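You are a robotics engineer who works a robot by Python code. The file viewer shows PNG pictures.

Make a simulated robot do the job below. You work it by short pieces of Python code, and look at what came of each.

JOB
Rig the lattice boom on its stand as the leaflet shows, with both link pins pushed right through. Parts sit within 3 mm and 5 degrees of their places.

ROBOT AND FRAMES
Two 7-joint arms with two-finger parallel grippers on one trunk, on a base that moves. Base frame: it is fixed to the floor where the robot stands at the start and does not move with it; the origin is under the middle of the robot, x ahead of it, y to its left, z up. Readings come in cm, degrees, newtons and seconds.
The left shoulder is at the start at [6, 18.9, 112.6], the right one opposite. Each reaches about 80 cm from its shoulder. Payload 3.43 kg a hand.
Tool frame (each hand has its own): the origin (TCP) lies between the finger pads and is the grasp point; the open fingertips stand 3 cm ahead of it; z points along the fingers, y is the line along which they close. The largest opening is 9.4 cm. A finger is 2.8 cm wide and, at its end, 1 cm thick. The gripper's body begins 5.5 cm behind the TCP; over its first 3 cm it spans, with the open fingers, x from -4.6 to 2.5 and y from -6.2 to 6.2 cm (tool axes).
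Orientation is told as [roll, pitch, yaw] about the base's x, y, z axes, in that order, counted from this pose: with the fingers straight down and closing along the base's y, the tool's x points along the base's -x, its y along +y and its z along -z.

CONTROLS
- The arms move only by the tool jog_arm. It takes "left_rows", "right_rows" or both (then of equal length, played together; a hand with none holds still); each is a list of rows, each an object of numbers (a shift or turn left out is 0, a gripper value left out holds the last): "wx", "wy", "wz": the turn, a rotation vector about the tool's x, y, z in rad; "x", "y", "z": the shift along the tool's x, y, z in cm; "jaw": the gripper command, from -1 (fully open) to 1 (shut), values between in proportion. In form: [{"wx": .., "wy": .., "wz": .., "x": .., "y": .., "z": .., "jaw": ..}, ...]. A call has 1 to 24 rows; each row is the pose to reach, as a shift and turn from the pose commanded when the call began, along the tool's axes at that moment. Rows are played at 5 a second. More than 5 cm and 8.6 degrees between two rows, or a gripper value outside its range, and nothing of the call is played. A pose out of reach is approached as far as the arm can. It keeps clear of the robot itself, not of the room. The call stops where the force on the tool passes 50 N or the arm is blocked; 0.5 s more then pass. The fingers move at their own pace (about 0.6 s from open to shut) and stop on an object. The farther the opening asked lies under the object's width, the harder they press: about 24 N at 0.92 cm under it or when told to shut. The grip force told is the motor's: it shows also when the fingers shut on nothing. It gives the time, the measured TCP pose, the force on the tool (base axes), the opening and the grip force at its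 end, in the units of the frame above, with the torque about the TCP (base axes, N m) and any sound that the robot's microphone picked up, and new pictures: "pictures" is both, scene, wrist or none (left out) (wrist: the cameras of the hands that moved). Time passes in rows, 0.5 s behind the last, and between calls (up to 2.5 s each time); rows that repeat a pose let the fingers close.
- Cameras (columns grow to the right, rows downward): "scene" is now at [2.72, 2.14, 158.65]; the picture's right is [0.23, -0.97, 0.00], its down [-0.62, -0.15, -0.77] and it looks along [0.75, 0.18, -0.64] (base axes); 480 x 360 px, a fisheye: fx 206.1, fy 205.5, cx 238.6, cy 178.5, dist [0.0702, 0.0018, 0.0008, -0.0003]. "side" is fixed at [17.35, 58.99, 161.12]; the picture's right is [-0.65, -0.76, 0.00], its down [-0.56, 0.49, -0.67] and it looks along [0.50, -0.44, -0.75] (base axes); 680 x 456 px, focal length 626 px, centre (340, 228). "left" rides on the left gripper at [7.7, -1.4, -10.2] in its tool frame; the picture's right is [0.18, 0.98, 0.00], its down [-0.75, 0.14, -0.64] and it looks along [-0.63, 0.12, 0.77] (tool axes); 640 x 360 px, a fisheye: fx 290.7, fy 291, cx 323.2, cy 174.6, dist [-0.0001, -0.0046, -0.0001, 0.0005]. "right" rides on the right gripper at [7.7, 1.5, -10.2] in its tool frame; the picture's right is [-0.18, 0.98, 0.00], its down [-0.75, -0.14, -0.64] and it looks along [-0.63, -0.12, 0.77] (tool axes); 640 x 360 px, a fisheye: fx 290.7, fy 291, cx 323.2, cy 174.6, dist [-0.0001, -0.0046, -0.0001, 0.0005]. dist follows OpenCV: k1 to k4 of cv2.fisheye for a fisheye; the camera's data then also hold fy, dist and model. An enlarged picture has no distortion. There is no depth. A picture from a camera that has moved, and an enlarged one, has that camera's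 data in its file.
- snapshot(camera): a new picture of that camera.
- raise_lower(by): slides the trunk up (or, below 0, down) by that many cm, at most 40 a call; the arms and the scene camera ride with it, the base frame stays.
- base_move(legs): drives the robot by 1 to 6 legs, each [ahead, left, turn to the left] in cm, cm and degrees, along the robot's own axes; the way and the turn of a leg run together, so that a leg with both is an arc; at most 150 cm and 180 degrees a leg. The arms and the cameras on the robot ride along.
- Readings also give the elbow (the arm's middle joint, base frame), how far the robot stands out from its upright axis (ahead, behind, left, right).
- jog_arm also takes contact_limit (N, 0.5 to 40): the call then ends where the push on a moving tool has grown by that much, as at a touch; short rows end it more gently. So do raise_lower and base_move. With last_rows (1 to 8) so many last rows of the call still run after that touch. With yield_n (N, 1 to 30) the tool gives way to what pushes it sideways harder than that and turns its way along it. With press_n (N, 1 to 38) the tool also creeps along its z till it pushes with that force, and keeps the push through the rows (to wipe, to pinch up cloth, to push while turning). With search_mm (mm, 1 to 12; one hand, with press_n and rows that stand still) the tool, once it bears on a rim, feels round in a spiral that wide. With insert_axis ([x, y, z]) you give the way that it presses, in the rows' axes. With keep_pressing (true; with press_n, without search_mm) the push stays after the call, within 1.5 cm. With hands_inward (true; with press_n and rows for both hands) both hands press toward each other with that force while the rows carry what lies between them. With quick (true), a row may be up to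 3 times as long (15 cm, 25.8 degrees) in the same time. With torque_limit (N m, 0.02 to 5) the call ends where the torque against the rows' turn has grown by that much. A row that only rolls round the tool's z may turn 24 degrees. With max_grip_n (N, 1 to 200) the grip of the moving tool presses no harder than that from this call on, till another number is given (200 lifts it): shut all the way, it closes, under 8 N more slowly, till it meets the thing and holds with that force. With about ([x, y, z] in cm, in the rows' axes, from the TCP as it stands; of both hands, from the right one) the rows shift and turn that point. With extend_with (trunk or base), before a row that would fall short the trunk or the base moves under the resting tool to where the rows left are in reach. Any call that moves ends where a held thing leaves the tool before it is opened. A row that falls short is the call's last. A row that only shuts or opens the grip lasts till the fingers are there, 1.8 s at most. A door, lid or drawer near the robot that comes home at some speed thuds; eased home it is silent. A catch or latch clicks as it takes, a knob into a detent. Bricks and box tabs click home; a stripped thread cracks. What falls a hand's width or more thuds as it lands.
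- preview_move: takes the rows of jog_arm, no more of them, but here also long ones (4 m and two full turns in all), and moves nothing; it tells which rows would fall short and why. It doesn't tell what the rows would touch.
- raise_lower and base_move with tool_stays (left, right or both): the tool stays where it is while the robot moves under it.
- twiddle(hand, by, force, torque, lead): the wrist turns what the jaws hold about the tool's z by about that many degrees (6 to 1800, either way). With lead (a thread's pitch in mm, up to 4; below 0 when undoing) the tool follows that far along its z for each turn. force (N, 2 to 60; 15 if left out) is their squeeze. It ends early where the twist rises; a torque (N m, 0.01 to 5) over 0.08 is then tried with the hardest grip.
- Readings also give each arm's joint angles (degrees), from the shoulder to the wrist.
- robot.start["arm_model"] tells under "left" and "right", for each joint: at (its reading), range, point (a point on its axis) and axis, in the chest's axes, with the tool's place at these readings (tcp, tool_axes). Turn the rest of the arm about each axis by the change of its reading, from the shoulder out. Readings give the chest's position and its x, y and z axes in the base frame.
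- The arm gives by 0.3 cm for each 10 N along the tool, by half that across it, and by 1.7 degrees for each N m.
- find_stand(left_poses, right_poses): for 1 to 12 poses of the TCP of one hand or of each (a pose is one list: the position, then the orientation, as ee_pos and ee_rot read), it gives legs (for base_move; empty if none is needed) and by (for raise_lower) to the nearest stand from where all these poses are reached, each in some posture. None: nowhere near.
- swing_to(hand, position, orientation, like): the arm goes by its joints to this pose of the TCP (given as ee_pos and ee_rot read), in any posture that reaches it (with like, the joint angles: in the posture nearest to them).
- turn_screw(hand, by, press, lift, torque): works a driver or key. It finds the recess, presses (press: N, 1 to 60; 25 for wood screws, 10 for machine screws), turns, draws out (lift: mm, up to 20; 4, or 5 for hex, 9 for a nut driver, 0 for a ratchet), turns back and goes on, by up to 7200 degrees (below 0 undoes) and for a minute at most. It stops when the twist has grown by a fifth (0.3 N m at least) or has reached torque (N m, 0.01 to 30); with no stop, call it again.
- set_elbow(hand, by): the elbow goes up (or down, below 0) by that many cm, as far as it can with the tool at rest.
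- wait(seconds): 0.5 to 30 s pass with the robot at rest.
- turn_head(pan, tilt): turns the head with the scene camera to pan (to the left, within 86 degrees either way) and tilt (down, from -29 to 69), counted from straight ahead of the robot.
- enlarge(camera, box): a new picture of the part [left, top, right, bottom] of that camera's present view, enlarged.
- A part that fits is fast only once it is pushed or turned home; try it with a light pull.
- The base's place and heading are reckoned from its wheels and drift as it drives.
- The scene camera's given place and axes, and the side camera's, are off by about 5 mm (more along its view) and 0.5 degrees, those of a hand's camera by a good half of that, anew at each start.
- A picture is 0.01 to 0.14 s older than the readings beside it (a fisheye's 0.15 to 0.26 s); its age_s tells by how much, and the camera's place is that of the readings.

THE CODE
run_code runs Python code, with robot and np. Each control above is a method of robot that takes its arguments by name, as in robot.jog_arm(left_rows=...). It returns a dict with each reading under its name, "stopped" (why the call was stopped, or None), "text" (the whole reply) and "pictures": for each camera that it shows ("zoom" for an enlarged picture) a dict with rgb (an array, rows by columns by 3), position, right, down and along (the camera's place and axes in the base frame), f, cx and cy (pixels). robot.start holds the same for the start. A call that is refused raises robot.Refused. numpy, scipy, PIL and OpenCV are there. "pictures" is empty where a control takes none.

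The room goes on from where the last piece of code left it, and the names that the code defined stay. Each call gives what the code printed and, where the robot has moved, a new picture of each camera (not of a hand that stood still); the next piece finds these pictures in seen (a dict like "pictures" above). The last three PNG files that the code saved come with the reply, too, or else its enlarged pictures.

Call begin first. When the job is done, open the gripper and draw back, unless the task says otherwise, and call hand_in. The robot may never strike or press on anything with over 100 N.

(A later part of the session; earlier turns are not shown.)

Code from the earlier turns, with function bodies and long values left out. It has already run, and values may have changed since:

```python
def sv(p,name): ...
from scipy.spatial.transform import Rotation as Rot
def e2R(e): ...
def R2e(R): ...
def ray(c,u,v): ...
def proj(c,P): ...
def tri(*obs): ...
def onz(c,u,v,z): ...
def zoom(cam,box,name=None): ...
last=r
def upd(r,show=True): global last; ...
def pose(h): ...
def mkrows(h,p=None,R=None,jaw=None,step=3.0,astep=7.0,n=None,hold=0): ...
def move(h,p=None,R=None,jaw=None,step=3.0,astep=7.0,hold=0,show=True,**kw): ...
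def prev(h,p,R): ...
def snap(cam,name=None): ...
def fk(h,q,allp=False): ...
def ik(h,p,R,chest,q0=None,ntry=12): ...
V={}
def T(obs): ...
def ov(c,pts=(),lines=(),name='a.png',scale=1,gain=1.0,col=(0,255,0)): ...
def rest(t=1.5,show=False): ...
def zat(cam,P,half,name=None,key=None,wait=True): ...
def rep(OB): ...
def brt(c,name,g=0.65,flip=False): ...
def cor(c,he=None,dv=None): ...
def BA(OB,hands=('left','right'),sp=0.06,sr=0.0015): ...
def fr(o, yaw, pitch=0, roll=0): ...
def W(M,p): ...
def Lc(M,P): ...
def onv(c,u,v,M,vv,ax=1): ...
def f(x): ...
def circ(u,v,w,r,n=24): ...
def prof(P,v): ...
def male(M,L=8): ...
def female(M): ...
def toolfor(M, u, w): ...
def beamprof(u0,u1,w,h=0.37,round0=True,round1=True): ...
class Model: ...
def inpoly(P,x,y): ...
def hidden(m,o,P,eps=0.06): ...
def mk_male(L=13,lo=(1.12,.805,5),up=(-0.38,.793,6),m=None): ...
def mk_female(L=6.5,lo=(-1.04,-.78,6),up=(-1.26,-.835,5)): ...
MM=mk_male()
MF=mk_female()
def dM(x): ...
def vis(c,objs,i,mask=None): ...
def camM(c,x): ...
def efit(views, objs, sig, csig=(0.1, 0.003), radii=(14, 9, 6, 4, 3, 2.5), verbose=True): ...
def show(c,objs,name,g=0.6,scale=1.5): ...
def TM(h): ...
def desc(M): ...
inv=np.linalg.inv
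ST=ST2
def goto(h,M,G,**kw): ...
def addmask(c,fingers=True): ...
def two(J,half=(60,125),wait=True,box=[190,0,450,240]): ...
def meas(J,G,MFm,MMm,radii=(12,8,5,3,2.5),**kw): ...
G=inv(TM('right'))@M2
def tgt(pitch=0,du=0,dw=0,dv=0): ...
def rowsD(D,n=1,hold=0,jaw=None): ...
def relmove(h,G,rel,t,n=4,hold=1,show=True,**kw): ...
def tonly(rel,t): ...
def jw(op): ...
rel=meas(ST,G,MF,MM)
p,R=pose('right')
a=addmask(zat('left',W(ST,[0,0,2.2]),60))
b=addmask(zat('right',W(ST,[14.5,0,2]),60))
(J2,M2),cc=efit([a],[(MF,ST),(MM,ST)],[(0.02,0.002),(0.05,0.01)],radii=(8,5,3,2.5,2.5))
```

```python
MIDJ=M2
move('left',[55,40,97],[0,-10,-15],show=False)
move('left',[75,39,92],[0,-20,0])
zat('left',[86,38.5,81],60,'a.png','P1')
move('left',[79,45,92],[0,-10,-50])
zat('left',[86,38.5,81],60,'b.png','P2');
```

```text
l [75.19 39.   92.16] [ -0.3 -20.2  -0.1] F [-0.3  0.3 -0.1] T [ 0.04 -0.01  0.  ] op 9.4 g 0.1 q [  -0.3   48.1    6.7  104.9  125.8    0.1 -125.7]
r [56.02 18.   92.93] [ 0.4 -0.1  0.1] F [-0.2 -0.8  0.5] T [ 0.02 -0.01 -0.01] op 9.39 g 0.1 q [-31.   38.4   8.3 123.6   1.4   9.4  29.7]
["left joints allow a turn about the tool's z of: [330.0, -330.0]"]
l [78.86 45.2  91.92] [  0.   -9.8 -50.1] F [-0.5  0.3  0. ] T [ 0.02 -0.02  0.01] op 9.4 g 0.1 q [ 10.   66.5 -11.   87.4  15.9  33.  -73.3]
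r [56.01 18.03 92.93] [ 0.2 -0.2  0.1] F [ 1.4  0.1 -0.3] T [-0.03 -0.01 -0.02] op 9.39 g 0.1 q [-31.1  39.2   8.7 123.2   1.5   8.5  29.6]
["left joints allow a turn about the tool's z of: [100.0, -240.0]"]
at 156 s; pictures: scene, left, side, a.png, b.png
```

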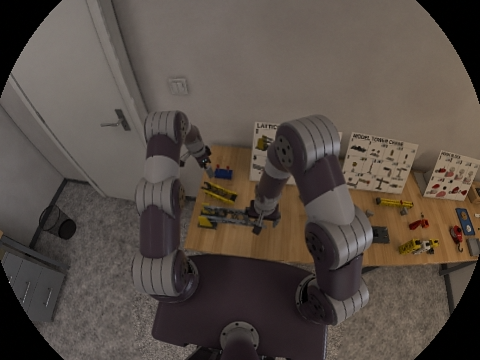

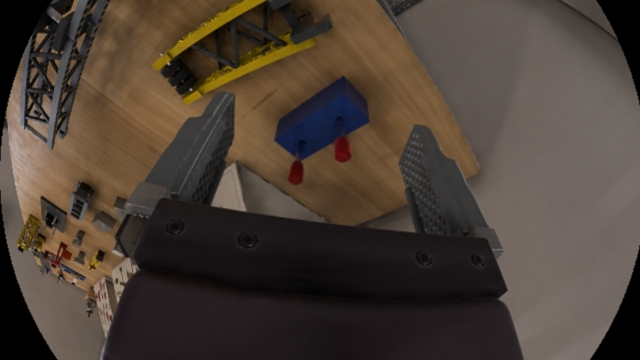

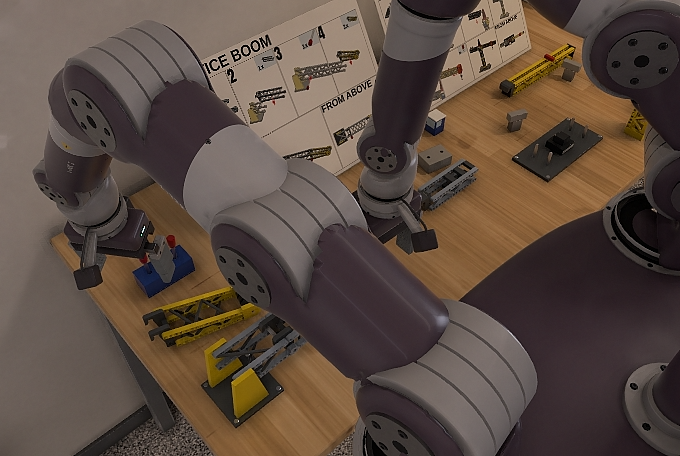

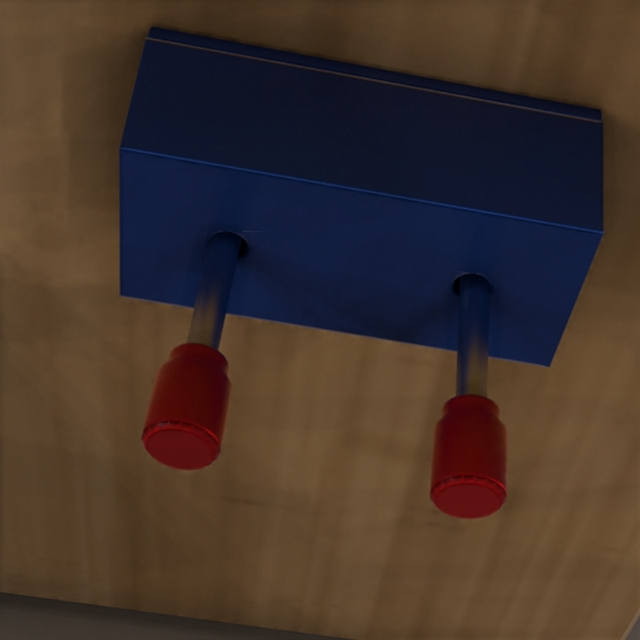

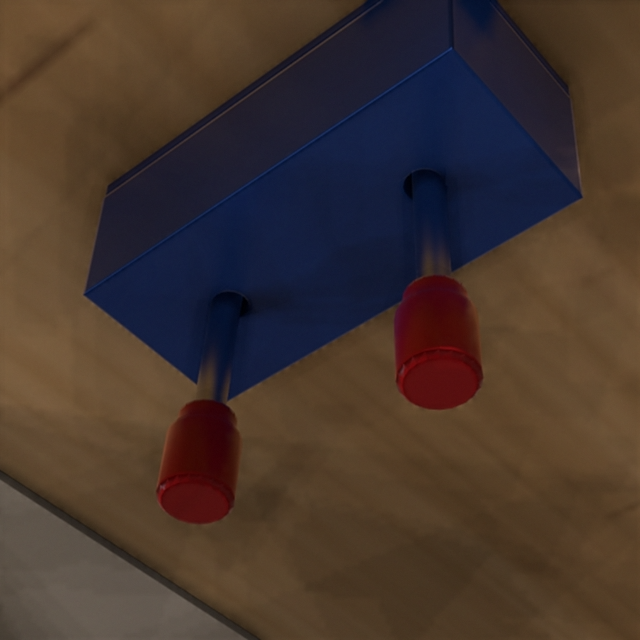

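```python
OP={'topA':[('P1',182,448),('P2',195,502)],'topB':[('P1',468,500),('P2',439,383)],
'holeA':[('P1',228,246),('P2',229,305)],'holeB':[('P1',473,287),('P2',426,186)],
'c1':[('P1',121,149),('P2',86,293)],'c2':[('P1',602,232),('P2',452,49)],'c3':[('P1',549,365),('P2',581,197)],'b1':[('P1',152,28),('P2',109,186)]}
rep(OP)
c=V['P1'];
for n,(ul,ur,v) in dict(head=(431,507,492),head2=(434,506,440),neck=(443,498,410),shaft=(457,488,370)).items():
    P=T(OP['topB'])[0];o,d=ray(cor(c),(ul+ur)/2,v);t=((P-o)[:2]@d[:2])/(d[:2]@d[:2]);Q=o+d*t
    print(n,Q,'dia',(ur-ul)/c['f']*((Q-o)@cor(c)['along']))
ch=np.array(last['chest position']);print(ch)
def pinR(axis,zdir,flip=1):
    # tool z = zdir, pin axis lies in tool x-z plane on the +x side (flip=1) or -x side
    z=np.array(zdir,float);z/=np.linalg.norm(z);x=np.array(axis,float);x=x-z*(x@z);x=flip*x/np.linalg.norm(x)
    return np.stack([x,np.cross(z,x),z],1)
for al in(30,45,60):
  s,c_=np.sin(np.radians(al)),np.cos(np.radians(al))
  for fl in(1,-1):
    R1=pinR([0,0,-1],[s,0,-c_],fl);R2=pinR([1,0,0],[c_,0,-s],fl)
    print(al,fl,'pick',[q.round() for q in ik('left',np.array([86,36,83.3])-2*R1[:,2],R1,ch,None,6)])
    for x in(50,56): print('   ins',x,[q.round() for q in ik('left',np.array([x,33,81.3])-2*R2[:,2],R2,ch,None,6)])
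```

```text
topA [85.47 36.23 84.27] [('P1', [0.8, -1.4]), ('P2', [0.0, 1.6])]
topB [85.67 41.44 84.25] [('P1', [1.3, -2.0]), ('P2', [0.1, 2.7])]
holeA [85.58 36.4  79.28] [('P1', [1.7, -2.6]), ('P2', [0.2, 3.0])]
holeB [85.6  41.26 79.23] [('P1', [1.1, -1.6]), ('P2', [0.1, 2.1])]
c1 [83.65 34.31 79.2 ] [('P1', [1.7, -2.8]), ('P2', [0.2, 3.0])]
c2 [83.59 43.31 79.17] [('P1', [1.4, -1.8]), ('P2', [0.2, 2.6])]
c3 [87.56 43.34 79.21] [('P1', [1.1, -1.6]), ('P2', [0.1, 2.2])]
b1 [83.65 34.34 75.9 ] [('P1', [1.6, -2.5]), ('P2', [0.2, 2.7])]
head [85.67 41.43 84.12] dia 1.3838448848151497
head2 [85.68 41.39 82.95] dia 1.3402756519159174
neck [85.68 41.36 82.25] dia 1.0371751814656356
shaft [85.68 41.35 81.29] dia 0.5949356986748657
[ 22.75  20.37 119.38]
30 1 pick [array([ -4.,  66.,  15.,  72.,  38.,  -3., -34.]), array([ -4.,  56.,  39.,  53., -34.,   3.,  37.])]
   ins 50 [array([ -73.,   74.,   52.,  107.,   56.,  -84., -130.])]
   ins 56 [array([ -38.,   67.,   54.,  103.,   33.,  -97., -154.])]
30 -1 pick [array([-4., 60., 28., 62., 86., -2., 97.]), array([ -4.,  60.,  29.,  62., -86.,   2., -90.])]
   ins 50 [array([-73.,  71.,  57., 104.,  57., -83.,  49.])]
   ins 56 [array([-38.,  65.,  57., 101.,  33., -96.,  25.])]
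45 1 pick [array([ -4.,  60.,  30.,  71.,   7., -26.,  -3.]), array([  -4.,   46.,   73.,   27., -164.,   11.,  167.])]
   ins 50 [array([ -49.,   61.,   55.,  114.,   32.,  -84., -145.])]
   ins 56 [array([ -28.,   55.,   53.,  111.,   20.,  -80., -163.])]
45 -1 pick [array([ -4.,  48.,  64.,  38.,  12., -16., 172.]), array([  -4.,   46.,   73.,   27., -164.,   11.,  -13.])]
   ins 50 [array([-49.,  58.,  58., 112.,  32., -83.,  35.])]
   ins 56 [array([-28.,  53.,  55., 110.,  20., -80.,  17.])]
60 1 pick [array([ -5.,  65.,  34.,  71.,   5., -49.,  -1.])]
   ins 50 [array([ -32.,   25.,   80.,  103., -161.,   55.,   17.]), array([ -31.,   49.,   52.,  120.,   16.,  -68., -158.])]
   ins 56 [array([ -21.,   16.,   87.,   89., -164.,   40.,    6.]), array([ -21.,   45.,   48.,  115.,   12.,  -57., -168.])]
60 -1 pick []
   ins 50 [array([-31.,  47.,  54., 119.,  16., -67.,  21.]), array([ -31.,   25.,   80.,  103., -161.,   55., -163.])]
   ins 56 [array([-21.,  45.,  49., 114.,  12., -57.,  12.])]
at 156 s; pictures: none, as the robot has not moved
```

```python
al=50;s_,c_=np.sin(np.radians(al)),np.cos(np.radians(al))
HC=np.array([-0.35,0,2.15])
for ps in(-40,-25,25,40):
    R1=pinR([0,0,-1],[s_*np.cos(np.radians(ps)),s_*np.sin(np.radians(ps)),-c_],-1)
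    print(ps,R2e(R1),[q.round() for q in ik('left',np.array([85.6,41.4,83.3])-R1@HC,R1,ch,None,10)])
R2=pinR([1,0,0],[c_,0,-s_],-1);print(R2e(R2))
for dx in(0,-8,-14):
  for y in(33,17.7):
    for x in(49,56): print(dx,y,x,[q.round() for q in ik('left',np.array([x,y,81.3])-R2@HC,R2,ch+[dx,0,0],None,4)])
```

```text
-40 [  0.  50. 140.] [array([17., 68., 27., 57., 97., 40., 37.]), array([  17.,   68.,   28.,   57.,  -83.,  -40., -143.])]
-25 [  0.  50. 155.] [array([ 13.,  61.,  35.,  62., 125.,  35.,  23.]), array([  13.,   62.,   32.,   64.,  -55.,  -35., -158.])]
25 [   0.   50. -155.] [array([ -7.,  61.,  33.,  66.,  45., -35., 162.]), array([  -7.,   60.,   36.,   64., -134.,   34.,  -19.])]
40 [   0.   50. -140.] [array([-11.,  66.,  29.,  60.,  75., -38., 147.]), array([ -11.,   66.,   30.,   59., -105.,   38.,  -33.])]
[  0. -40.   0.]
0 33 49 [array([-48.,  56.,  58., 115.,  29., -79.,  35.])]
0 33 56 [array([-26.,  50.,  53., 112.,  17., -73.,  16.]), array([ -26.,   18.,   94.,   84., -160.,   55., -171.])]
0 17.7 49 [array([-76.,  50.,  44., 105.,  57., -48.,  25.]), array([ -76.,   49.,   46.,  104., -122.,   47., -155.])]
0 17.7 56 [array([-60.,  50.,  43., 101.,  48., -48.,  16.]), array([ -60.,   48.,   46.,   99., -131.,   47., -165.]), array([ -60.,   20.,   93.,   62., -114.,   37.,  172.])]
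-8 33 49 [array([-25.,  50.,  53., 111.,  16., -72.,  14.]), array([ -25.,   20.,   91.,   85., -161.,   55., -172.])]
-8 33 56 [array([-17.,  48.,  47., 104.,  12., -59.,   7.])]
-8 17.7 49 [array([-58.,  50.,  43., 100.,  47., -48.,  14.]), array([ -58.,   48.,   45.,   98., -132.,   47., -166.]), array([ -58.,   22.,   91.,   62., -116.,   37.,  172.])]
-8 17.7 56 [array([-46.,  51.,  40.,  93.,  43., -43.,   5.]), array([ -46.,   60.,   23.,  105., -140.,   46., -172.]), array([ -46.,   34.,   72.,   68., -127.,   36.,  172.])]
-14 33 49 [array([-18.,  48.,  48., 106.,  13., -61.,   7.])]
-14 33 56 [array([-13.,  50.,  43.,  96.,  11., -48.,   3.])]
-14 17.7 49 [array([-48.,  51.,  40.,  94.,  43., -44.,   6.]), array([ -48.,   56.,   31.,  101., -138.,   45., -172.]), array([ -48.,   32.,   75.,   67., -126.,   36.,  172.])]
-14 17.7 56 [array([-39.,  54.,  36.,  86.,  42., -37.,  -4.]), array([ -39.,   47.,   51.,   74., -134.,   34.,  171.])]
at 156 s; pictures: none, as the robot has not moved
```

```python
ps=np.radians(-30);R1=pinR([0,0,-1],[s_*np.cos(ps),s_*np.sin(ps),-c_],-1)
gp=np.array([85.58,41.28,83.3])-R1@HC;print(gp,R2e(R1))
move('left',[75,47,102],[0,0,-110],jaw=jw(4.0))
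hv=gp-5*R1[:,2]+[0,0,8]
ch=np.array(last['chest position'])
qs=ik('left',hv,R1,ch,[14,55,30,70,-60,-35,-152],4);print(qs)
q0=np.array(last['left_joint angles'])
for t in np.linspace(0,1,6):
    P,Rt=fk('left',q0+(qs[0]-q0)*t);print(P+ch,Rt[:,2])
```

```text
[84.35 41.99 84.95] [  0.  50. 150.]
l [ 74.79  47.08 101.88] [   0.2    0.3 -110.2] F [-0.3 -0.7 -0.1] T [0.01 0.02 0.01] op 3.98 g 0.1 q [   9.4   51.5  -11.8   95.2   -0.1   44.7 -119.7]
r [55.99 18.02 92.93] [ 0.2 -0.2  0.1] F [-0.2 -0.4  0.3] T [-0.01 -0.02 -0.05] op 9.39 g 0.0 q [-31.   39.2   8.7 123.1   1.5   8.5  29.5]
["left joints allow a turn about the tool's z of: [50.0, -290.0]"]
[array([  18.11,   39.46,   35.07,   80.62,  -71.3 ,  -37.03, -148.59]), array([ 18.1 ,  39.  ,  36.  ,  79.94, 108.45,  36.96,  31.73])]
[ 74.99  46.78 102.03] [ 0.01  0.   -1.  ]
[ 78.25  51.31 100.14] [ 0.2   0.16 -0.97]
[81.33 53.22 99.02] [ 0.41  0.2  -0.89]
[83.4  52.28 98.09] [ 0.58  0.1  -0.81]
[83.53 48.86 97.08] [ 0.68 -0.11 -0.73]
[81.03 43.91 96.16] [ 0.66 -0.38 -0.64]
at 158 s; pictures: scene, left, side
```

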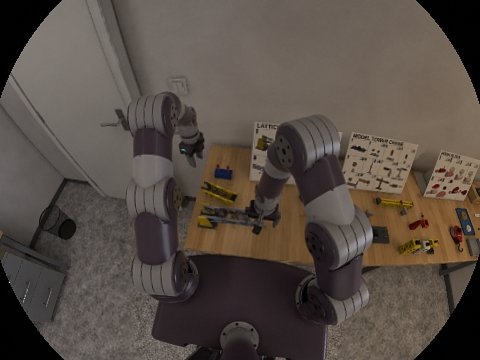

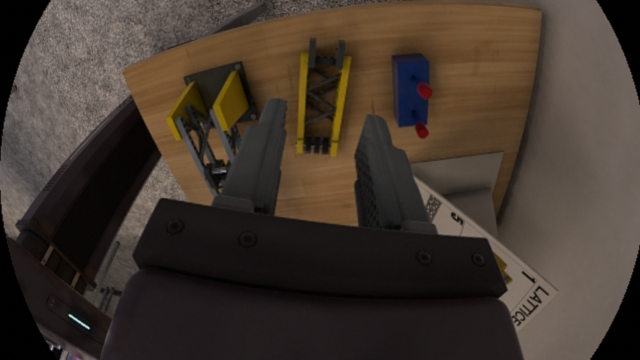

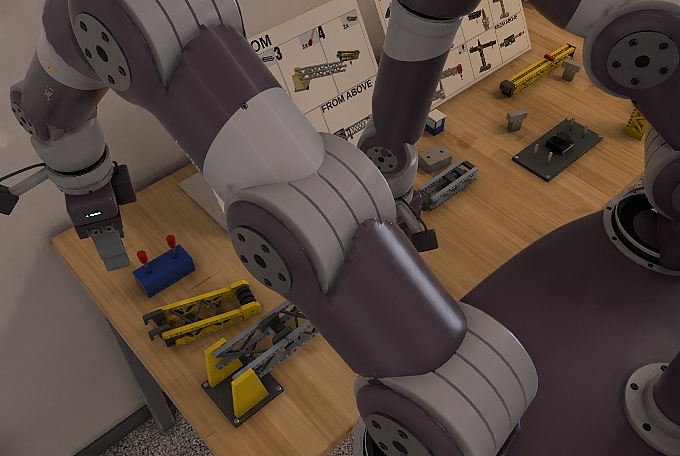

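```python
upd(robot.swing_to(hand='left',position=hv.tolist(),orientation=R2e(R1).tolist(),like=qs[0].tolist()))
move('left',gp-4.5*R1[:,2],R1,step=2)
c=zat('left',[85.6,41.3,82.5],70,None,'P3');ov(c,[T(OP['topB'])[0],T(OP['holeB'])[0],T(OP['topA'])[0]],name='a.png',gain=1.5);print(pose('left'))
```

```text
l [81.27 43.98 96.19] [ -0.4  50.1 149.8] F [-0.4 -0.4  0.1] T [ 0.    0.04 -0.01] op 3.98 g 0.1 q [  17.8   40.1   29.8   85.3  -70.5  -37.1 -149.4]
r [55.95 18.02 92.89] [ 0.4 -0.1  0.1] F [-0.6 -1.   0.6] T [ 0.   -0.04  0.01] op 9.39 g 0.0 q [-31.   45.1  -6.4 131.7   1.4   9.1  29.6]
l [81.21 43.63 88.04] [  0.3  50.1 150.2] F [-0.5  0.4 -0.5] T [-0.01 -0.02 -0.03] op 3.98 g 0.0 q [  17.4   52.7   33.8   74.2  -64.   -39.2 -157.2]
r [55.98 17.93 92.83] [ 0.3 -0.1  0.1] F [ 0.4 -0.1 -0.4] T [0.03 0.   0.  ] op 9.39 g 0.1 q [-31.1  45.8  -6.2 131.6   1.5   8.5  29.6]
["left joints allow a turn about the tool's z of: [60.0, -330.0]"]
(array([81.23, 43.61, 88.01]), array([[ 0.56, -0.5 ,  0.66],
       [-0.32, -0.87, -0.38],
       [ 0.76,  0.  , -0.64]]))
at 163 s; pictures: scene, left, side, a.png
```

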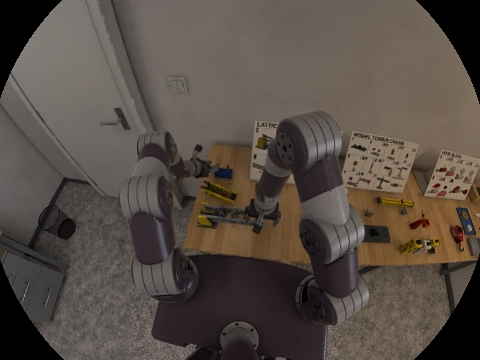

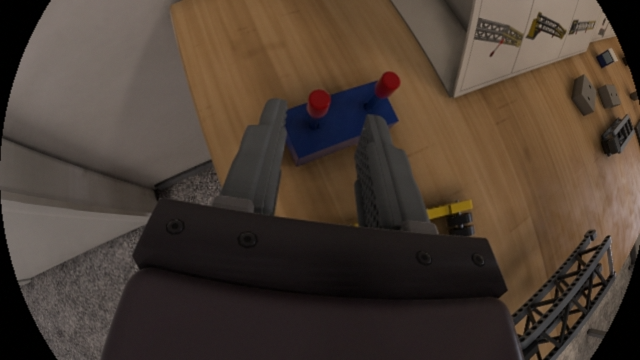

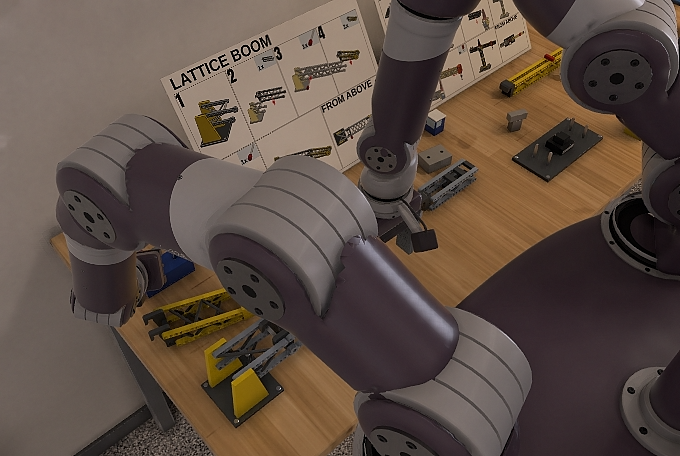

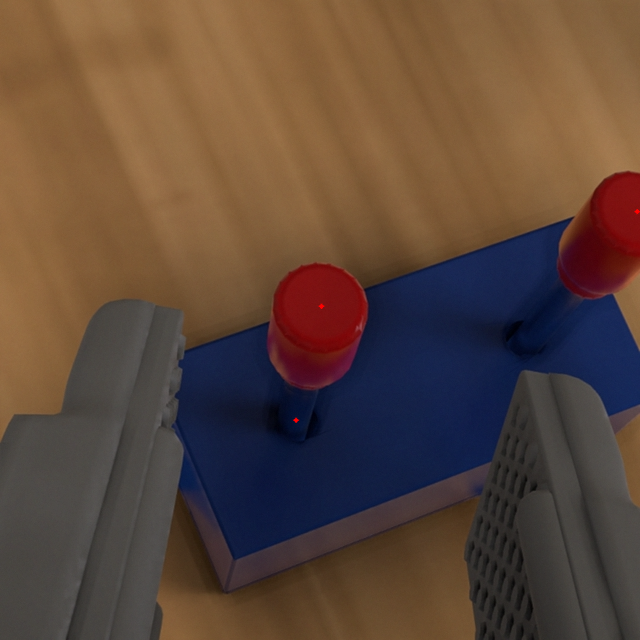

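```python
Tl=TM('left')
for uv in[(183,310),(523,371),(466,553),(163,428),(533,490)]:
    print(uv,'z=3',onv(V['P3'],*uv,Tl,3.0,2),'x=1.4',onv(V['P3'],*uv,Tl,1.4,0))
move('left',gp-1.5*R1[:,2],R1,step=1,jaw=jw(3.4),contact_limit=4,show=False);rest()
move('left',gp,R1,step=0.5,contact_limit=4)
c=zat('left',[85.6,41.3,82.5],60,None,'P4');ov(c,[T(OP['topB'])[0],T(OP['holeB'])[0]],name='a.png',gain=1.5);print(Lc(TM('left'),T(OP['topB'])[0]))
```

```text
(183, 310) z=3 [ 1.42 -2.15  3.  ] x=1.4 [ 1.4  -2.16  3.05]
(523, 371) z=3 [1.4  1.98 3.  ] x=1.4 [1.4  1.98 3.  ]
(466, 553) z=3 [-1.39  2.    3.  ] x=1.4 [ 1.4   0.94 -0.97]
(163, 428) z=3 [-0.21 -2.23  3.  ] x=1.4 [ 1.4  -2.09  0.38]
(533, 490) z=3 [-0.23  2.6   3.  ] x=1.4 [1.4  1.77 0.34]
l [84.32 42.13 84.88] [ -0.6  50.  149.5] F [ 0.8  0.1 -0.2] T [ 0.01 -0.01  0.  ] op 3.38 g 0.1 q [  14.2   62.5   29.9   65.   -63.9  -36.5 -153.8]
r [56.   17.93 92.83] [ 0.3 -0.1  0.1] F [-0.8 -0.1  0.9] T [ 0.03  0.02 -0.05] op 9.39 g 0.1 q [-31.1  45.8  -6.2 131.6   1.5   8.5  29.6]
["left joints allow a turn about the tool's z of: [60.0, -330.0]"]
[[ 0.49 -0.07  1.56]]
at 170 s; pictures: scene, left, side, a.png
```

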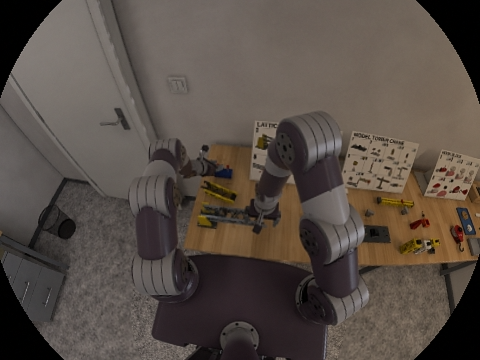

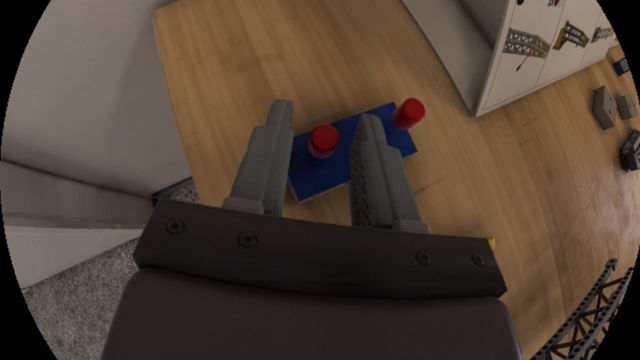

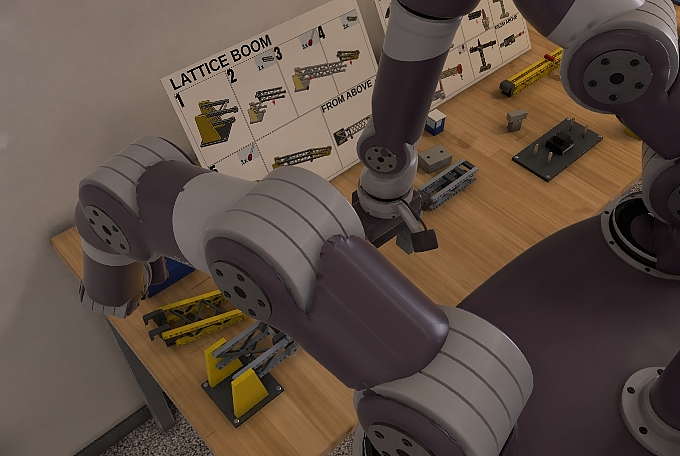

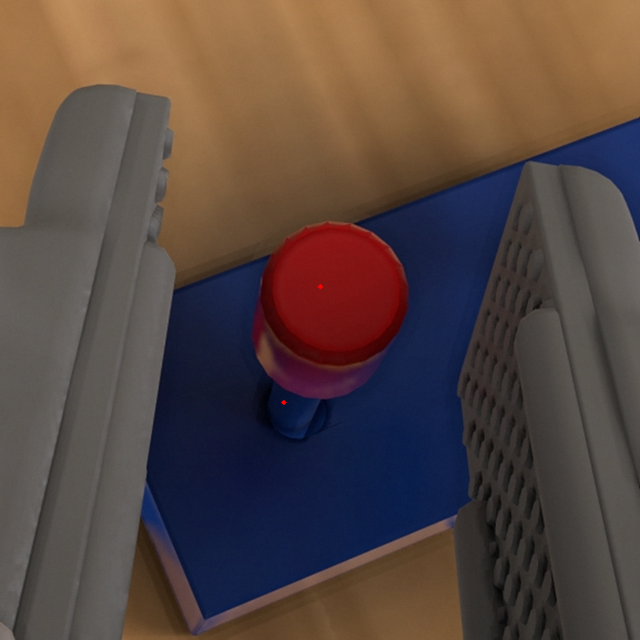

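```python
Tl=TM('left');c=V['P4']
f1=onv(c,171,98,Tl,3.0,2);f2=onv(c,526,163,Tl,3.0,2);print(f1,f2)
top=Lc(Tl,onz(cor(c),335,287,84.25))[0];hole=Lc(Tl,onz(cor(c),297,413,79.22))[0];print(top,hole)
dy=hole[1]-(f1[1]+f2[1])/2;print(dy)
upd(robot.jog_arm(left_rows=[{'y':float(dy)}]*2))
upd(robot.jog_arm(left_rows=[{'jaw':jw(o)} for o in(2.8,2.3,2.0,1.8,1.6,1.4,1.2,0.9,0.5,0,0,0)]))
c=zat('left',[85.6,41.3,82.5],60,'a.png','P5');print(last['left_contact_force'],last['left_opening'])
```

```text
[ 1.41 -1.71  3.  ] [1.38 1.83 3.  ]
[0.5  0.07 1.58] [-3.42  0.34  4.73]
0.279573065918243
l [84.19 41.9  84.84] [ -0.5  50.  149.5] F [-0.7 -0.8  0.6] T [-0.02 -0.05 -0.01] op 3.38 g 0.2 q [  13.8   61.9   30.5   65.4  -63.   -36.5 -154.5]
r [56.   17.94 92.83] [ 0.3 -0.1  0.1] F [ 1.  -0.5 -0.1] T [-0.03 -0.02  0.03] op 9.39 g 0.0 q [-31.1  45.8  -6.2 131.6   1.5   8.5  29.6]
["left joints allow a turn about the tool's z of: [50.0, -330.0]"]
l [84.19 41.91 84.85] [  0.1  49.9 150. ] F [0.3 0.  0.9] T [ 0.02 -0.02  0.02] op 1.28 g 23.7 q [  13.9   62.1   30.2   65.4  -63.6  -36.5 -153.6]
r [56.   17.94 92.83] [ 0.3 -0.1  0.1] F [-0.5  0.4  0.3] T [0.   0.   0.03] op 9.39 g 0.1 q [-31.   45.8  -6.2 131.6   1.5   8.5  29.6]
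["left joints allow a turn about the tool's z of: [50.0, -330.0]"]
[-0.5, -0.6, 1.1] 1.28
at 175 s; pictures: scene, left, side, a.png
```

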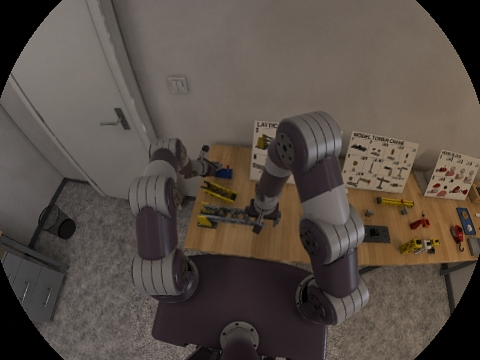

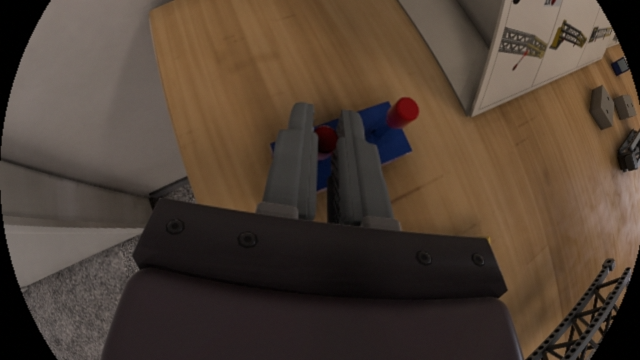

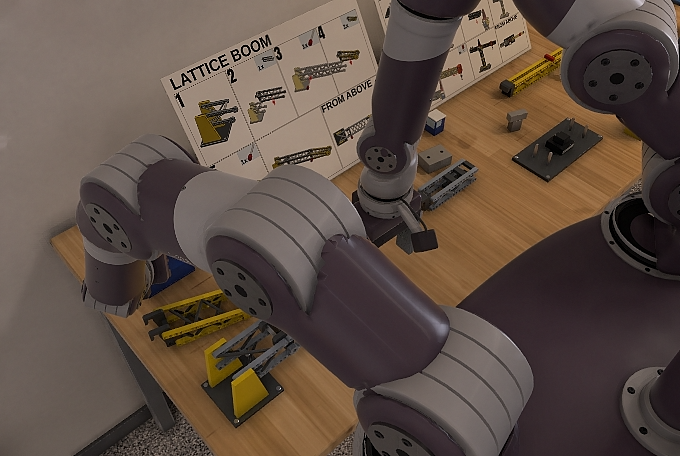

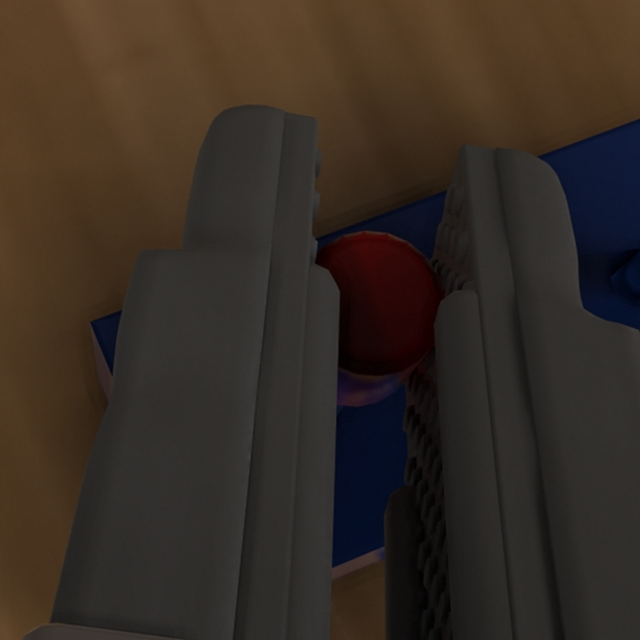

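```python
p,R=pose('left');PIN0=inv(TM('left'))
move('left',p+[0,0,4],R,step=0.5,contact_limit=5)
move('left',p+[0,0,12],R,step=2)
zat('left',W(TM('left'),[-2,0,4]),60,'a.png','P6');
```

```text
l [84.08 41.81 88.93] [  0.2  49.9 150.1] F [0.2 0.1 0. ] T [-0.01 -0.02  0.  ] op 1.28 g 24.7 q [  13.9   54.9   30.3   70.8  -65.8  -35.8 -150.9]
r [55.99 17.93 92.83] [ 0.3 -0.1  0.1] F [ 0.1  0.5 -0.1] T [0.   0.01 0.01] op 9.39 g 0.2 q [-31.1  45.8  -6.2 131.6   1.5   8.5  29.6]
["left joints allow a turn about the tool's z of: [60.0, -330.0]"]
l [84.11 41.78 96.75] [  0.2  49.9 150. ] F [ 0.8  0.2 -0.4] T [ 0.02 -0.01 -0.03] op 1.28 g 23.8 q [  14.    43.1   27.8   79.9  -72.8  -34.  -142.5]
r [55.98 17.92 92.83] [ 0.3 -0.1  0.1] F [ 0.4 -0.3  0.8] T [-0.02  0.02 -0.01] op 9.39 g 0.0 q [-31.   45.8  -6.2 131.6   1.5   8.5  29.5]
["left joints allow a turn about the tool's z of: [80.0, -320.0]"]
at 180 s; pictures: scene, left, side, a.png
```

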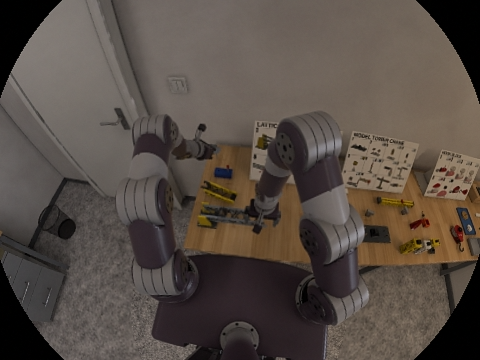

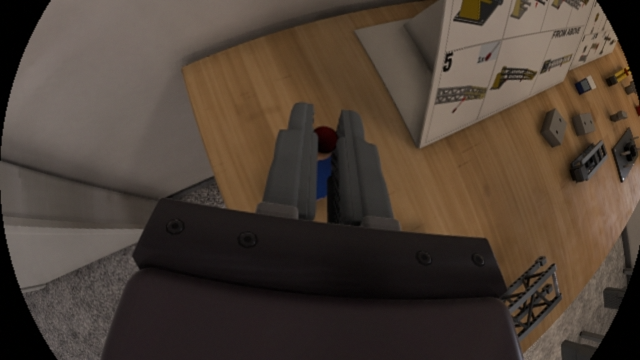

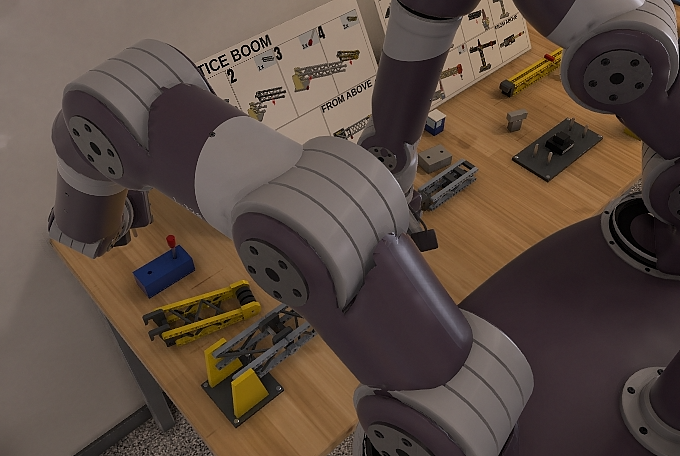

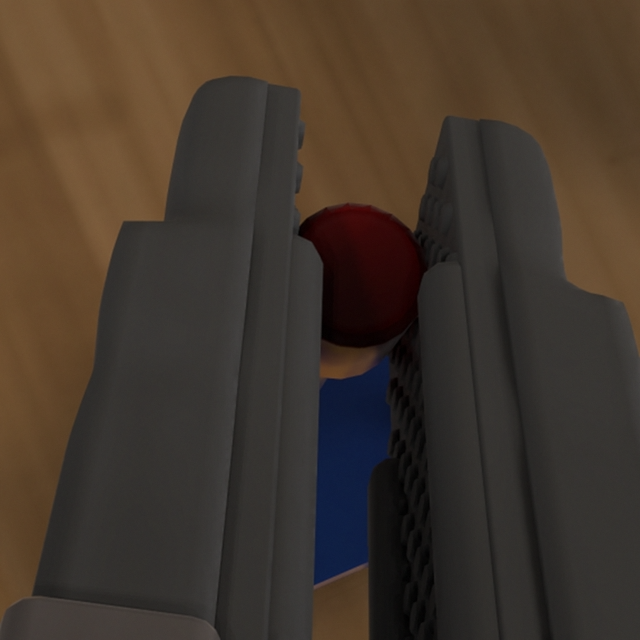

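```python
p,R=pose('left');move('left',p+[-4,2,5],R,show=False)
r=upd(robot.base_move(legs=[[-12,0,0]]));ch=np.array(last['chest position']);print(r['robot x, y, heading'],ch)
R2=pinR(ST[:3,1],ST[:3,1]*c_-ST[:3,2]*s_,-1)
hv=np.array([47,36,92.])
qs=ik('left',hv,R2,ch,[-10,40,45,110,10,-50,5],3);print(qs)
q0=np.array(last['left_joint angles'])
for t in np.linspace(0,1,9):
    P,Rt=fk('left',q0+(qs[0]-q0)*t);print(P+ch,P+ch+Rt@[-6,0,6.8])
```

```text
l [ 68.2   43.85 101.7 ] [ -0.5  49.9 149.6] F [-0.3 -0.1 -0.9] T [0.   0.04 0.  ] op 1.28 g 24.0 q [  18.    31.3   29.    90.4  -76.9  -35.7 -142. ]
r [44.11 18.03 92.89] [ 0.3 -0.1  0.1] F [-0.1 -0.4 -0.5] T [-0.01  0.02  0.01] op 9.39 g 0.1 q [-31.   45.9  -6.3 131.5   1.6   8.6  29.4]
[10.23, 20.01, 0.1] [ 10.76  20.28 118.65]
[array([-11.15,  26.34,  46.49, 126.68,   9.24, -59.21,   4.65])]
[ 68.32  43.62 102.12] [69.52 43.   93.15]
[ 66.7   39.81 100.68] [66.93 36.23 92.35]
[64.8  36.8  99.29] [65.01 30.71 92.57]
[62.62 34.62 97.87] [63.83 26.94 93.2 ]
[60.14 33.27 96.41] [63.16 25.19 93.62]
[57.33 32.75 94.96] [62.53 25.48 93.46]
[54.17 33.05 93.63] [61.39 27.64 92.68]
[50.71 34.15 92.58] [59.27 31.36 91.57]
[47. 36. 92.] [55.97 36.18 90.66]
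at 182 s; pictures: scene, right, left, side
```

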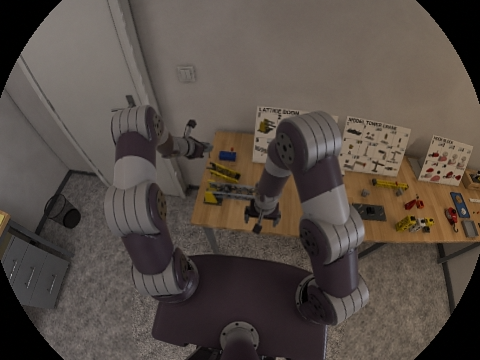

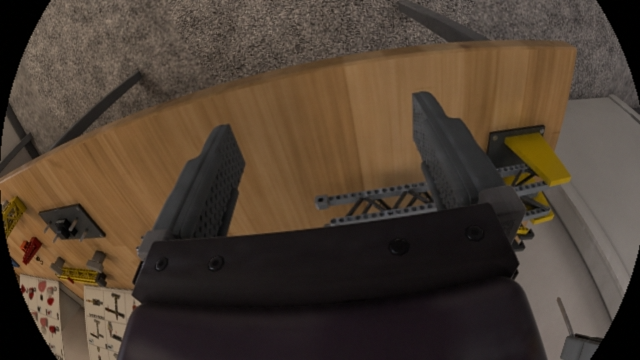

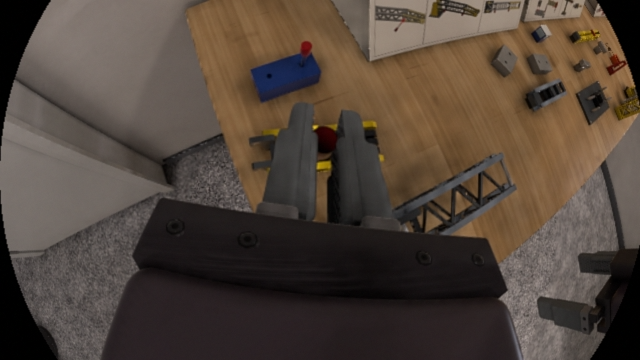

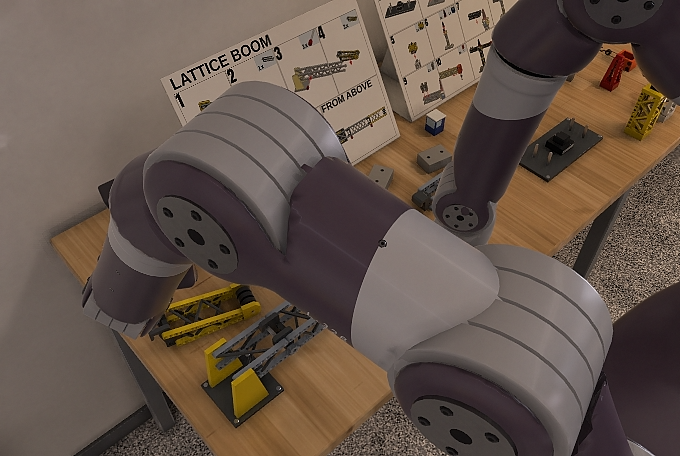

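```python
hv=np.array([47,36,95.]);qs=ik('left',hv,R2,ch,qs[0],1)
upd(robot.swing_to(hand='left',position=hv.tolist(),orientation=R2e(R2).tolist(),like=qs[0].tolist()))
# pin frame: origin at head centre, y along the pin, z up  (same axes as joint frames)
GP=np.eye(4);GP[:3,:3]=R2.T@ST[:3,:3];GP[:3,3]=HC
goto('left',ST@dM([0,-12.5,4,0,0,0]),GP,show=False)
goto('left',ST@dM([0,-12.5,0,0,0,0]),GP,step=1.5,contact_limit=4)
prev('right',[49,19,85],[0,-20,75])
```

```text
Traceback (most recent call last):
  File "code50", line 3, in <module>
    upd(robot.swing_to(hand='left',position=hv.tolist(),orientation=R2e(R2).tolist(),like=qs[0].tolist()))
        ~~~~~~~~~~~~~~^^^^^^^^^^^^^^^^^^^^^^^^^^^^^^^^^^^^^^^^^^^^^^^^^^^^^^^^^^^^^^^^^^^^^^^^^^^^^^^^^^^
Refused: it found no way there; nothing moved
at 182 s; pictures: scene, side
```

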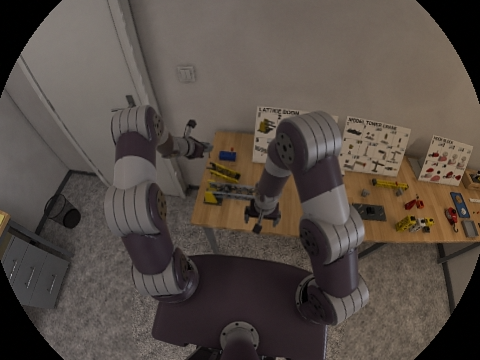

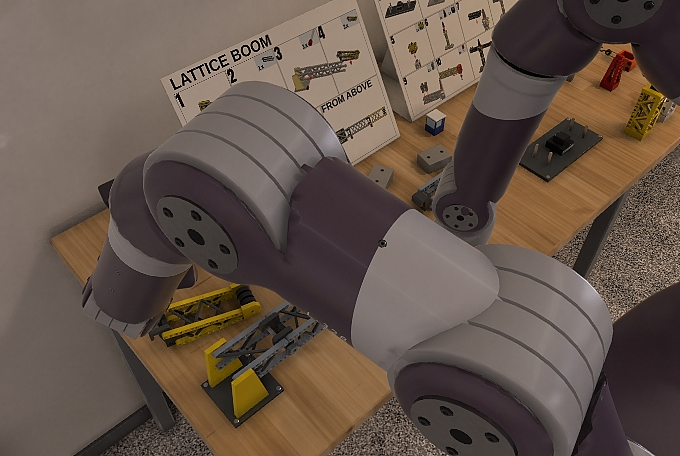

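```python
def jrows(h,q1,n=24,q0=None):
    q0=np.array(last[h+'_joint angles']) if q0 is None else q0;P0,Ra=fk(h,q0);rows=[]
    for t in np.arange(1,n+1)/n:
        P,Rt=fk(h,q0+(np.array(q1)-q0)*t);d=Ra.T@(P-P0);w=Rot.from_matrix(Ra.T@Rt).as_rotvec()
        rows.append(dict(zip(('x','y','z','wx','wy','wz'),[float(v) for v in np.r_[d,w]])))
    return rows
print(qs)
print(robot.preview_move(left_rows=jrows('left',qs[0]))['text'])
for p in([52,38,95],[47,33,83.5],[47,40,90]):
    q=ik('left',p,R2,ch,qs[0],1);print(p,q);print(robot.preview_move(left_rows=jrows('left',q[0]))['text'])
```

```text
[array([-11.14,  19.37,  44.02, 131.37,   9.75, -54.53,   3.71])]
left hand would fall short: row 21, 22, 23, 24 (row 21: joint 2, 3, 7 at its end (1 is at the shoulder); short by 0.8 cm and 166.0 degrees; another posture of the arm reaches the last pose; with extend_with the robot looks for a place from which the rows are in reach)
[52, 38, 95] [array([ -3.55,  20.64,  41.56, 123.15,   4.33, -45.36,   0.49])]
left hand would fall short: row 22, 23, 24 (row 22: joint 2, 3, 7 at its end (1 is at the shoulder); short by 0.6 cm and 140.0 degrees; another posture of the arm reaches the last pose; with extend_with the robot looks for a place from which the rows are in reach)
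[47, 33, 83.5] [array([-20.44,  45.42,  49.43, 110.74,  15.28, -64.37,  10.06])]
left hand would fall short: row 21, 22, 23, 24 (row 21: joint 3, 7 at its end (1 is at the shoulder); short by 1.0 cm and 183.0 degrees; another posture of the arm reaches the last pose; with extend_with the robot looks for a place from which the rows are in reach)
[47, 40, 90] [array([  2.07,  30.88,  48.17, 123.66,  -0.61, -62.74,  -0.49])]
left hand would fall short: row 21, 22, 23, 24 (row 21: joint 3, 7 at its end (1 is at the shoulder); short by 0.8 cm and 172.0 degrees; another posture of the arm reaches the last pose; with extend_with the robot looks for a place from which the rows are in reach)
at 182 s; pictures: scene, side
```

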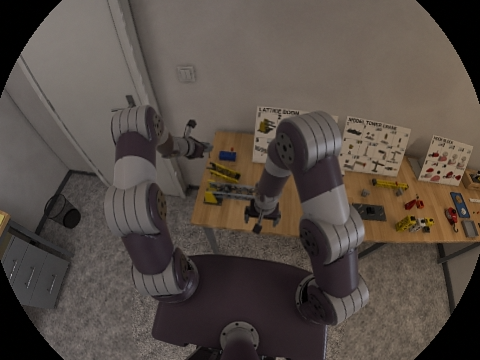

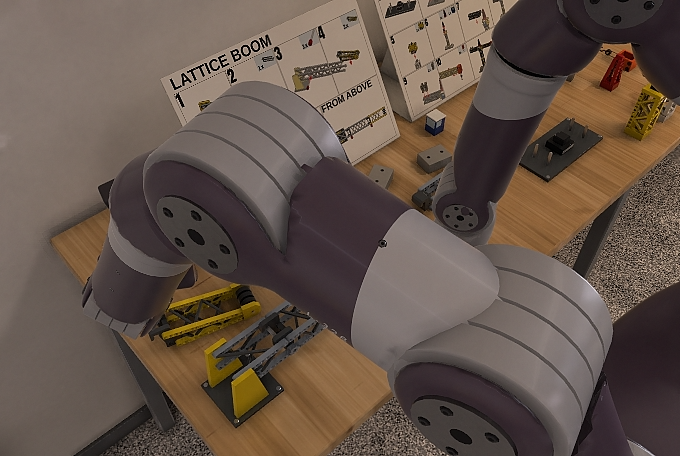

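```python
def jgo(h,q1,parts=3,n=14):
    for k in range(parts):
        q0=np.array(last[h+'_joint angles']);qq=q0+(np.array(q1)-q0)/(parts-k)
        rows=jrows(h,qq,n);t=robot.preview_move(**{h+'_rows':rows})['text'];print(t)
        if 'fall short' in t: return False
        r=upd(robot.jog_arm(**{h+'_rows':rows}))
        if r['stopped']: return False
    return True
q1=ik('left',[49,38,93],R2,ch,qs[0],1)[0]
jgo('left',q1)
```

```text
every row is in reach
l [63.71 37.44 98.5 ] [  50.8   14.4 -130.8] F [ 0.5 -0.3 -0.2] T [0.   0.02 0.01] op 1.28 g 24.3 q [ 10.6  30.2  32.  103.8 -49.1 -42.2 -95.1]
r [44.07 18.01 92.91] [ 0.3 -0.1  0.1] F [-0.6 -0.5  0.2] T [-0.03 -0.03  0.04] op 9.39 g 0.1 q [-31.   45.8  -6.2 131.5   1.6   8.5  29.5]
["left joints allow a turn about the tool's z of: [80.0, -270.0]"]
every row is in reach
l [57.6  35.62 95.22] [ 38.9 -30.7 -76.8] F [ 0.  -0.2  0.6] T [-0.03  0.    0.03] op 1.28 g 23.9 q [  3.1  28.7  35.9 116.  -22.3 -48.7 -47. ]
r [44.06 18.   92.91] [ 0.5 -0.1  0.1] F [ 0.2 -0.3  0.3] T [-0.01 -0.01 -0.03] op 9.39 g 0.1 q [-31.   45.9  -6.3 131.5   1.6   8.5  29.5]
["left joints allow a turn about the tool's z of: [130.0, -220.0]"]
every row is in reach
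l [48.85 38.16 92.72] [  0.  -40.1   1.2] F [-0.4  0.5 -0.4] T [0.03 0.01 0.01] op 1.28 g 24.5 q [ -4.   27.3  42.1 127.    4.  -56.4   1.7]
r [44.06 17.98 92.86] [ 0.3 -0.1  0.1] F [ 0.2  0.8 -0.2] T [ 0.02 -0.01 -0.01] op 9.39 g 0.1 q [-31.   46.5  -6.1 131.2   1.7   8.1  29.3]
["left joints allow a turn about the tool's z of: [170.0, -170.0]"]
at 192 s; pictures: scene, left, side
```

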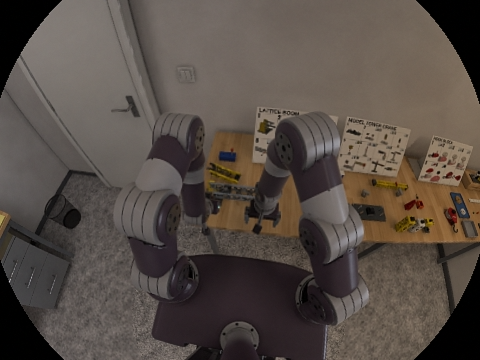

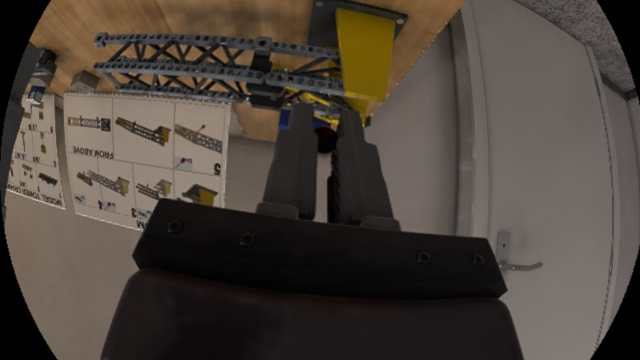

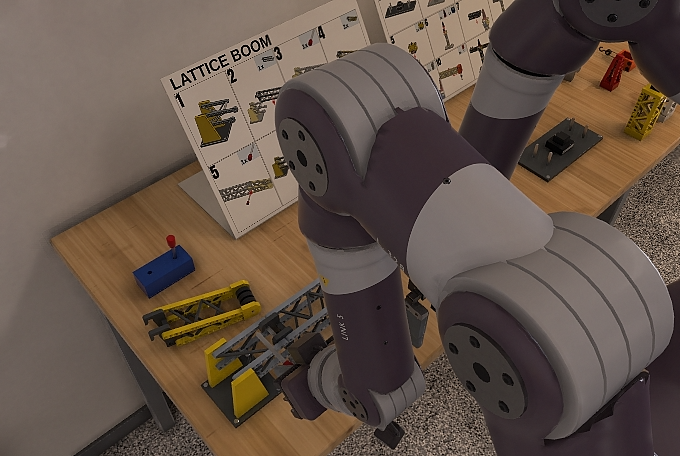

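```python
GP=np.eye(4);GP[:3,:3]=R2.T@ST[:3,:3];GP[:3,3]=HC
goto('left',ST@dM([0,-12.5,6,0,0,0]),GP,show=False)
goto('left',ST@dM([0,-12.5,0,0,0,0]),GP,step=1.5,contact_limit=4)
move('right',[48,14,93],[0,0,70],show=False)
print([q.round() for q in ik('right',[49,20,85],[0,-25,78],ch,last['right_joint angles'],4)])
prev('right',[49,20,85],[0,-25,78]);
```

```text
l [45.99 32.68 82.51] [  0.1 -40.2   1.3] F [-0.1 -0.6  0.1] T [0.01 0.   0.  ] op 1.28 g 23.8 q [-22.7  47.4  50.9 109.2  16.7 -66.2  11.8]
r [43.96 18.   92.89] [ 0.5 -0.1  0.2] F [-0.3  0.5 -0.5] T [0.   0.01 0.  ] op 9.39 g 0.0 q [-31.   46.4  -6.1 131.3   1.7   8.1  29.4]
["left joints allow a turn about the tool's z of: [180.0, -160.0]"]
[array([-18.,  43.,  34.,  99., -66., -23.,   8.]), array([ -18.,   30.,   58.,   81.,   97.,   22., -155.])]
every row is in reach
at 199 s; pictures: scene, right, left, side
```

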